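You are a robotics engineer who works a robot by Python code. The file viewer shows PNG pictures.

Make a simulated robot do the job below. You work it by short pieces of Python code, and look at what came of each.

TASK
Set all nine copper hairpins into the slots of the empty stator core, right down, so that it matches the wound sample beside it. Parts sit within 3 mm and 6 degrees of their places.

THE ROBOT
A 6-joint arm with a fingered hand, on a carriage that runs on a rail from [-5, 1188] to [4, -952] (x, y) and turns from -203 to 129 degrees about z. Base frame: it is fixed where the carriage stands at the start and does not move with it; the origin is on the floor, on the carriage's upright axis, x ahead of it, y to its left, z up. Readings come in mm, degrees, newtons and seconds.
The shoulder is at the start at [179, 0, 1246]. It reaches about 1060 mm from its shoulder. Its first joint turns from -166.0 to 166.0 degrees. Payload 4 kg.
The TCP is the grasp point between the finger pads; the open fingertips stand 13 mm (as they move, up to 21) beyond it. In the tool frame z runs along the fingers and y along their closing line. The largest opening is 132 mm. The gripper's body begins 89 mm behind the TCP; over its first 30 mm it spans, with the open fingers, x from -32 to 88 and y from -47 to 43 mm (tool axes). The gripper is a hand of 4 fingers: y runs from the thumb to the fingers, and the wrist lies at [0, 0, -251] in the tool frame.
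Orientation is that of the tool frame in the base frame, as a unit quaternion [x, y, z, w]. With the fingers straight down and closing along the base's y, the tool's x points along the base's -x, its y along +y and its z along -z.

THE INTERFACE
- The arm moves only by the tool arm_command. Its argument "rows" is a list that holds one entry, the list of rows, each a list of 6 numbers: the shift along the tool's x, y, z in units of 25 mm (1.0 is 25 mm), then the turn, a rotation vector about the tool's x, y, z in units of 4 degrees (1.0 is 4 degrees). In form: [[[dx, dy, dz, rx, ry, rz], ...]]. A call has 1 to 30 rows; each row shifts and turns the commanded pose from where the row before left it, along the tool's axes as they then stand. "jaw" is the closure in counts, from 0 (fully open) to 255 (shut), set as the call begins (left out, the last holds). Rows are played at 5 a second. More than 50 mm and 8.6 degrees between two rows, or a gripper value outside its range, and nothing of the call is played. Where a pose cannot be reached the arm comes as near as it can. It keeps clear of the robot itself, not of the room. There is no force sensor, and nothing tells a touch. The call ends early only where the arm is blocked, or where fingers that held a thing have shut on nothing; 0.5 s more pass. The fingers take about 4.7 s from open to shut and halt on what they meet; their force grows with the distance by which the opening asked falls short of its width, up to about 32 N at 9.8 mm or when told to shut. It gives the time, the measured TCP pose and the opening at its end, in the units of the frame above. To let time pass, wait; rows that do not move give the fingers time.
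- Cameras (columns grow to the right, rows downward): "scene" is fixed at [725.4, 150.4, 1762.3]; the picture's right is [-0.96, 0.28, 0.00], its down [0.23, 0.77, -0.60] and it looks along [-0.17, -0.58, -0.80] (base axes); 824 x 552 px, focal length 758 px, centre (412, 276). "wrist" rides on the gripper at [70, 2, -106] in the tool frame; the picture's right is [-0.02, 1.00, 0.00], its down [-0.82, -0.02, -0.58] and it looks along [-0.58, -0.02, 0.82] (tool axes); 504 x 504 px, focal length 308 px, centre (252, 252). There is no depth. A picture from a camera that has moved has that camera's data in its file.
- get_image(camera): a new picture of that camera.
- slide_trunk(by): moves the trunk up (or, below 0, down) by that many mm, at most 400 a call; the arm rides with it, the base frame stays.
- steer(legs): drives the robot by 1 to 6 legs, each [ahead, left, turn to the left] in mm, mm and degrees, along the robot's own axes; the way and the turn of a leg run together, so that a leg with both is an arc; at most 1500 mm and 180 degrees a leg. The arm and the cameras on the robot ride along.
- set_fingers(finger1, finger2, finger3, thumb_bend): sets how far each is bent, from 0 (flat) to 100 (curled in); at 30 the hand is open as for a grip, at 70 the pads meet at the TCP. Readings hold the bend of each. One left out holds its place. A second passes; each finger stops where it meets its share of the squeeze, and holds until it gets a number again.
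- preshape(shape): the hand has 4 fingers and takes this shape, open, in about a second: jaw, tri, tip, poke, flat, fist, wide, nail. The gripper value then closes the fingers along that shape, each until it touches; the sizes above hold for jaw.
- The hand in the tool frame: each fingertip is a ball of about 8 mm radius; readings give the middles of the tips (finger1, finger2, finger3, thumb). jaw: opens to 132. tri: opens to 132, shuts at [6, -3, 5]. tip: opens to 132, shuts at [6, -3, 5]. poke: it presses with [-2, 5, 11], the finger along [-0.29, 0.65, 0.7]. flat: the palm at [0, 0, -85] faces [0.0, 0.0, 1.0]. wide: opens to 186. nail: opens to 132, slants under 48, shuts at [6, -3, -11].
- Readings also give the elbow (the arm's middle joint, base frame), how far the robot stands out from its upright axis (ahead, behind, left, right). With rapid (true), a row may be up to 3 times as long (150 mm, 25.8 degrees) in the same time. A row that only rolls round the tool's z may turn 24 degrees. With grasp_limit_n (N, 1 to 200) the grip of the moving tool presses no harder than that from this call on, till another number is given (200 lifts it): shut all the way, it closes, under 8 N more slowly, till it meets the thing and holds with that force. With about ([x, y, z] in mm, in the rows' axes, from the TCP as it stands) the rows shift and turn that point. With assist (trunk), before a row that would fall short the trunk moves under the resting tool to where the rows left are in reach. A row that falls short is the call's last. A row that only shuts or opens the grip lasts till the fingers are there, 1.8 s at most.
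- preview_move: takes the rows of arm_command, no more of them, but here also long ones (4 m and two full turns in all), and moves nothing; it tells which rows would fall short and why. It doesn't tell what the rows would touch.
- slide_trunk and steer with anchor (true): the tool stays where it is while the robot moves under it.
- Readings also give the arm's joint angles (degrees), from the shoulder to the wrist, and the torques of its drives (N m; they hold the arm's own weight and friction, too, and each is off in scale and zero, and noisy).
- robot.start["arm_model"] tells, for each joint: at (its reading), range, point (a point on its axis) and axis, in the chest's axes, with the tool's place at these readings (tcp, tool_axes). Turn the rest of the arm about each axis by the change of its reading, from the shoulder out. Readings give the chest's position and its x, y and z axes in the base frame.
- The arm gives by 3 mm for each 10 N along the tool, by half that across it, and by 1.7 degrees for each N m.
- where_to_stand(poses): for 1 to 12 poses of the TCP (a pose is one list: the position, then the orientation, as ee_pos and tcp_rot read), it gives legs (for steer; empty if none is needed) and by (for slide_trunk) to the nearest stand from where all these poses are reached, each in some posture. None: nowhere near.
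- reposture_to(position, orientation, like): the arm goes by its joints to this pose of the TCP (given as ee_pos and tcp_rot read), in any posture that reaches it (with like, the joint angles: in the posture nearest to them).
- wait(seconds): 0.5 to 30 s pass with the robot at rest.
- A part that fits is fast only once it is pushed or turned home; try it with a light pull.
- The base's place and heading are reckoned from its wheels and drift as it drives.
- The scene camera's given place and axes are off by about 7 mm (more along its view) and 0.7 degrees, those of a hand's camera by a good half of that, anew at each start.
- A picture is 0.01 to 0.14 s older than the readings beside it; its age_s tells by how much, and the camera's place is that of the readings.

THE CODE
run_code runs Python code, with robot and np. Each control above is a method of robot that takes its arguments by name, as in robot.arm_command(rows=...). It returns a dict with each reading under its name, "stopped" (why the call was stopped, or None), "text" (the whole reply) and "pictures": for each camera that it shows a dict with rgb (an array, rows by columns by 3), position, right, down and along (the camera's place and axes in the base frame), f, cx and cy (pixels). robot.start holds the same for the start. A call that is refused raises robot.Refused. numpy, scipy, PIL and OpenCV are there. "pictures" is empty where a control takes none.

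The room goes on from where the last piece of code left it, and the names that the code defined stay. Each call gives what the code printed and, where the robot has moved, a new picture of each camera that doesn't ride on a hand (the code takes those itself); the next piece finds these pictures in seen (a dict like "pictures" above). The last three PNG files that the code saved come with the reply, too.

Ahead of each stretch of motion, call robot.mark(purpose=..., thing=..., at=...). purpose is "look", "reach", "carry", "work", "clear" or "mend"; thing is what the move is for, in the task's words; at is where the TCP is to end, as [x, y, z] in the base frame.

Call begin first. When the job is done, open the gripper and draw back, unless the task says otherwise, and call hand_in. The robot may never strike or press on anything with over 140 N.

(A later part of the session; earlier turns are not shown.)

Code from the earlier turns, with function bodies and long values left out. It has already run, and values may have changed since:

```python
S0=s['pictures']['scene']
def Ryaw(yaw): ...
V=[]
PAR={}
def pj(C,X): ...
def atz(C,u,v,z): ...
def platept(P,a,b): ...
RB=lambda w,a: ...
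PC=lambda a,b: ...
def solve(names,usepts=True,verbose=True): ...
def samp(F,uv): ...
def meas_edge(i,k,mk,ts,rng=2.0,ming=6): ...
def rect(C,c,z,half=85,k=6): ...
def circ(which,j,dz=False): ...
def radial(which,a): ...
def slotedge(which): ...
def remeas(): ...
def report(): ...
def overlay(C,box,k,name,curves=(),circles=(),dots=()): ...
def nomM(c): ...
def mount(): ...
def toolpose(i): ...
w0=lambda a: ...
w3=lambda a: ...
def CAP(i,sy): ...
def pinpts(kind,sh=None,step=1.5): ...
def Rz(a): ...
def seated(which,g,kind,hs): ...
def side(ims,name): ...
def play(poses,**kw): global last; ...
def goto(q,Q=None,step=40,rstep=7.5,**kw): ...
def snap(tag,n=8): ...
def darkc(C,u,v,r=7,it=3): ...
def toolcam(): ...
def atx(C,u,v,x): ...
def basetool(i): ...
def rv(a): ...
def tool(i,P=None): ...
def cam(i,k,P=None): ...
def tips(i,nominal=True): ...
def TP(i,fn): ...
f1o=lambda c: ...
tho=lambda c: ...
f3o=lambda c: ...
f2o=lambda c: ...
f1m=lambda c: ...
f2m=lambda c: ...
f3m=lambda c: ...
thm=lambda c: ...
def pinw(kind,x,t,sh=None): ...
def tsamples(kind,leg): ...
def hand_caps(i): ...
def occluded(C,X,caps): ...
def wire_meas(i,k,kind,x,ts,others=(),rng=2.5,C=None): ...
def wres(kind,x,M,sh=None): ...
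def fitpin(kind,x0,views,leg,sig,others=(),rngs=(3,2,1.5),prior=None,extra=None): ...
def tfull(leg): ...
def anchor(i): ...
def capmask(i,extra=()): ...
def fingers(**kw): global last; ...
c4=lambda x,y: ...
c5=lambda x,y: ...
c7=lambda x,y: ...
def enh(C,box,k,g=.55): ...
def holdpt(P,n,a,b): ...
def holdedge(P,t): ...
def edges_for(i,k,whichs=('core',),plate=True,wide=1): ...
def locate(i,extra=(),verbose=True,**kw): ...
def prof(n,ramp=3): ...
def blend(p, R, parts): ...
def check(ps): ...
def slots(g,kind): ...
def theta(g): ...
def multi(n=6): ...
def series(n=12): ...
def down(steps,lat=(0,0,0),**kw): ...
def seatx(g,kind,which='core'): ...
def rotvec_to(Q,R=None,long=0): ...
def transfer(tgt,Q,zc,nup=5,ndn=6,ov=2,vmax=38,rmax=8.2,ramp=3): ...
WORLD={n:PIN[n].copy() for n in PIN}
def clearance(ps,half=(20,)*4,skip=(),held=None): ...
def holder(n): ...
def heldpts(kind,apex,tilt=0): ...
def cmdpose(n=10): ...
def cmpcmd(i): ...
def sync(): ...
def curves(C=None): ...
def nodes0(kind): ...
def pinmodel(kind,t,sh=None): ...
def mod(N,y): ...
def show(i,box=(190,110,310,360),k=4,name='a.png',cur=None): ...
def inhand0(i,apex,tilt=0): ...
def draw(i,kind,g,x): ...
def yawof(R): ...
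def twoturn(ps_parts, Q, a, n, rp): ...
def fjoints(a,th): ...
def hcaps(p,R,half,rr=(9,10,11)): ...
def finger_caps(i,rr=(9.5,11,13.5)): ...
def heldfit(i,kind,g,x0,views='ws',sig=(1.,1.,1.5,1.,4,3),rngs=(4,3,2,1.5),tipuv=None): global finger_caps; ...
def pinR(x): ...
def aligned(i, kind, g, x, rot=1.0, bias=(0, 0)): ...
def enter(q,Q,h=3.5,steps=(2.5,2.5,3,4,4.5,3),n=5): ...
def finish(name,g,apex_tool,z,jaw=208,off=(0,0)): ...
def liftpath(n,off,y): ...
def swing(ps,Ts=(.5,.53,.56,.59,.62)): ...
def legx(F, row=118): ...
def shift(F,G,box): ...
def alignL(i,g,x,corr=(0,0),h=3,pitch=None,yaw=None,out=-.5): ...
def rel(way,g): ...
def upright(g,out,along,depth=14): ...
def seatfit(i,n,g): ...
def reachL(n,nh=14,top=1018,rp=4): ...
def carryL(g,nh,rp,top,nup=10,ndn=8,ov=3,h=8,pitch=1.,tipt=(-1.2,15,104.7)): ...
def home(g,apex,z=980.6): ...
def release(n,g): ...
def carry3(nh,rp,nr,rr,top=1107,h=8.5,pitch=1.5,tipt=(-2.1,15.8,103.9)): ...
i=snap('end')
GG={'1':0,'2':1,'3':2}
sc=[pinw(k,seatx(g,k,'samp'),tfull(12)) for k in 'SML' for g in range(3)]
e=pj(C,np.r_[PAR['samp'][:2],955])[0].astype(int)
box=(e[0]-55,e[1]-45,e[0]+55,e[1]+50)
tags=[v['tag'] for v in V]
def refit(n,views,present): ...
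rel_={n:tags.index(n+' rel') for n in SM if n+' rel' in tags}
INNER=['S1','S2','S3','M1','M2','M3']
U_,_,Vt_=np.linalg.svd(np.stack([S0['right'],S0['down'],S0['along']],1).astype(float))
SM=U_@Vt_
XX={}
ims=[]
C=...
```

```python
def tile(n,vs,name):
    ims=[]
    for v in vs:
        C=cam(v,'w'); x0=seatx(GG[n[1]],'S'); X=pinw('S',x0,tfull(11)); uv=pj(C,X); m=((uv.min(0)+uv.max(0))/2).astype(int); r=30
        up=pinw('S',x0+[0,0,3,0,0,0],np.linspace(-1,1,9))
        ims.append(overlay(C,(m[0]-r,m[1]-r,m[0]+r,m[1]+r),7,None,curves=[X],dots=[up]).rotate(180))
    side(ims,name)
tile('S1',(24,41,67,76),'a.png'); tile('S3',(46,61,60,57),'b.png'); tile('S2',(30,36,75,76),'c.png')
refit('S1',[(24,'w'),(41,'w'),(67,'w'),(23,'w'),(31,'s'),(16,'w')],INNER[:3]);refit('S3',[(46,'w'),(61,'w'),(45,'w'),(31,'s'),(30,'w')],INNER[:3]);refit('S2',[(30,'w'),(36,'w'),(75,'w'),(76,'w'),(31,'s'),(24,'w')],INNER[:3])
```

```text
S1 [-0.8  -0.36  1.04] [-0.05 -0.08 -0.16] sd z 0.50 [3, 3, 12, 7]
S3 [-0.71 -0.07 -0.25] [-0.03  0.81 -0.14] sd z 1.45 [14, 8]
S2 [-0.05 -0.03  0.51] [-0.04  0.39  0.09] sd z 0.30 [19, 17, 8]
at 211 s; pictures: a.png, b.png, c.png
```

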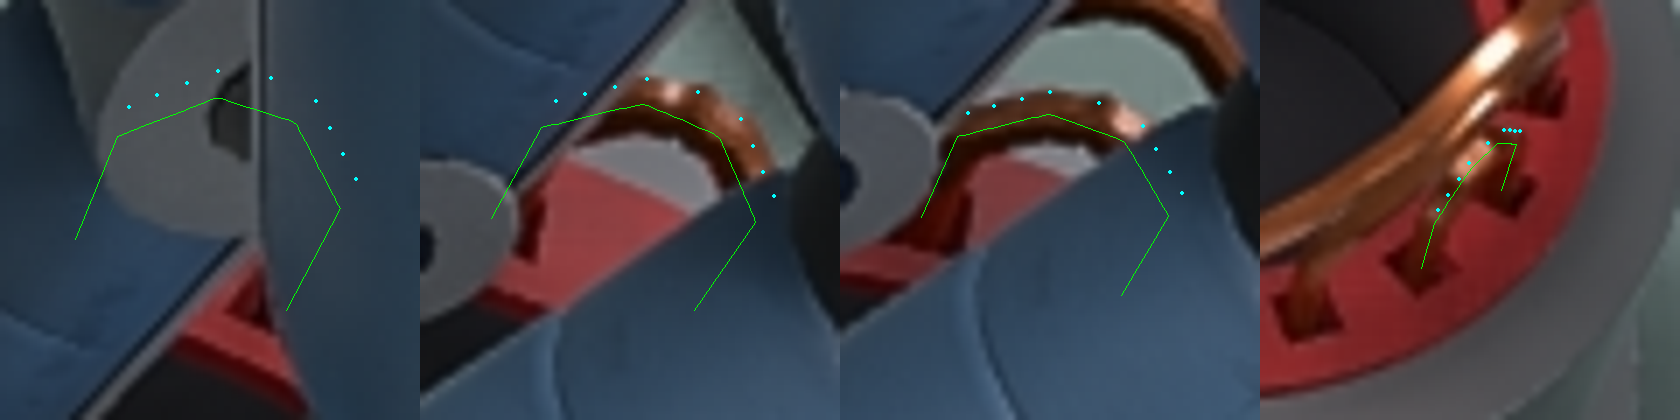

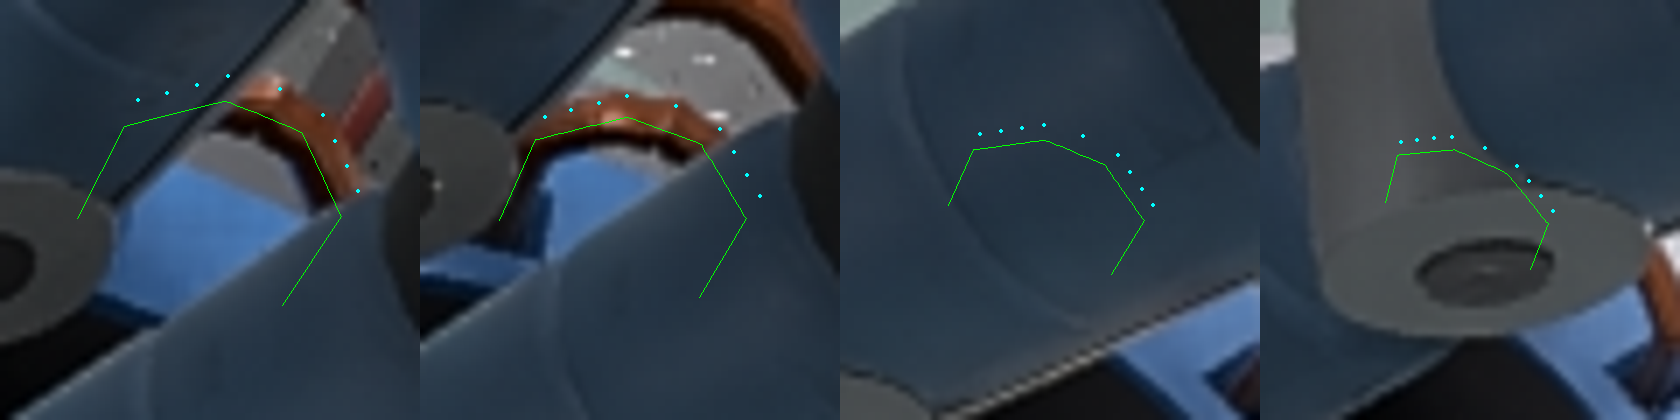

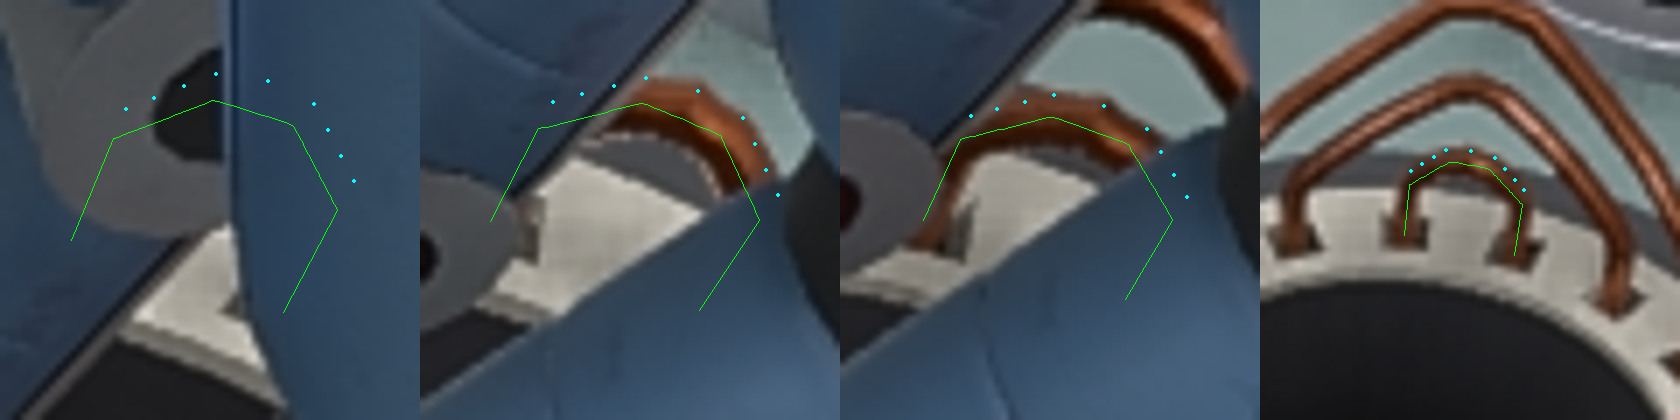

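Request:
hand_in()

```text
Handed in.
```

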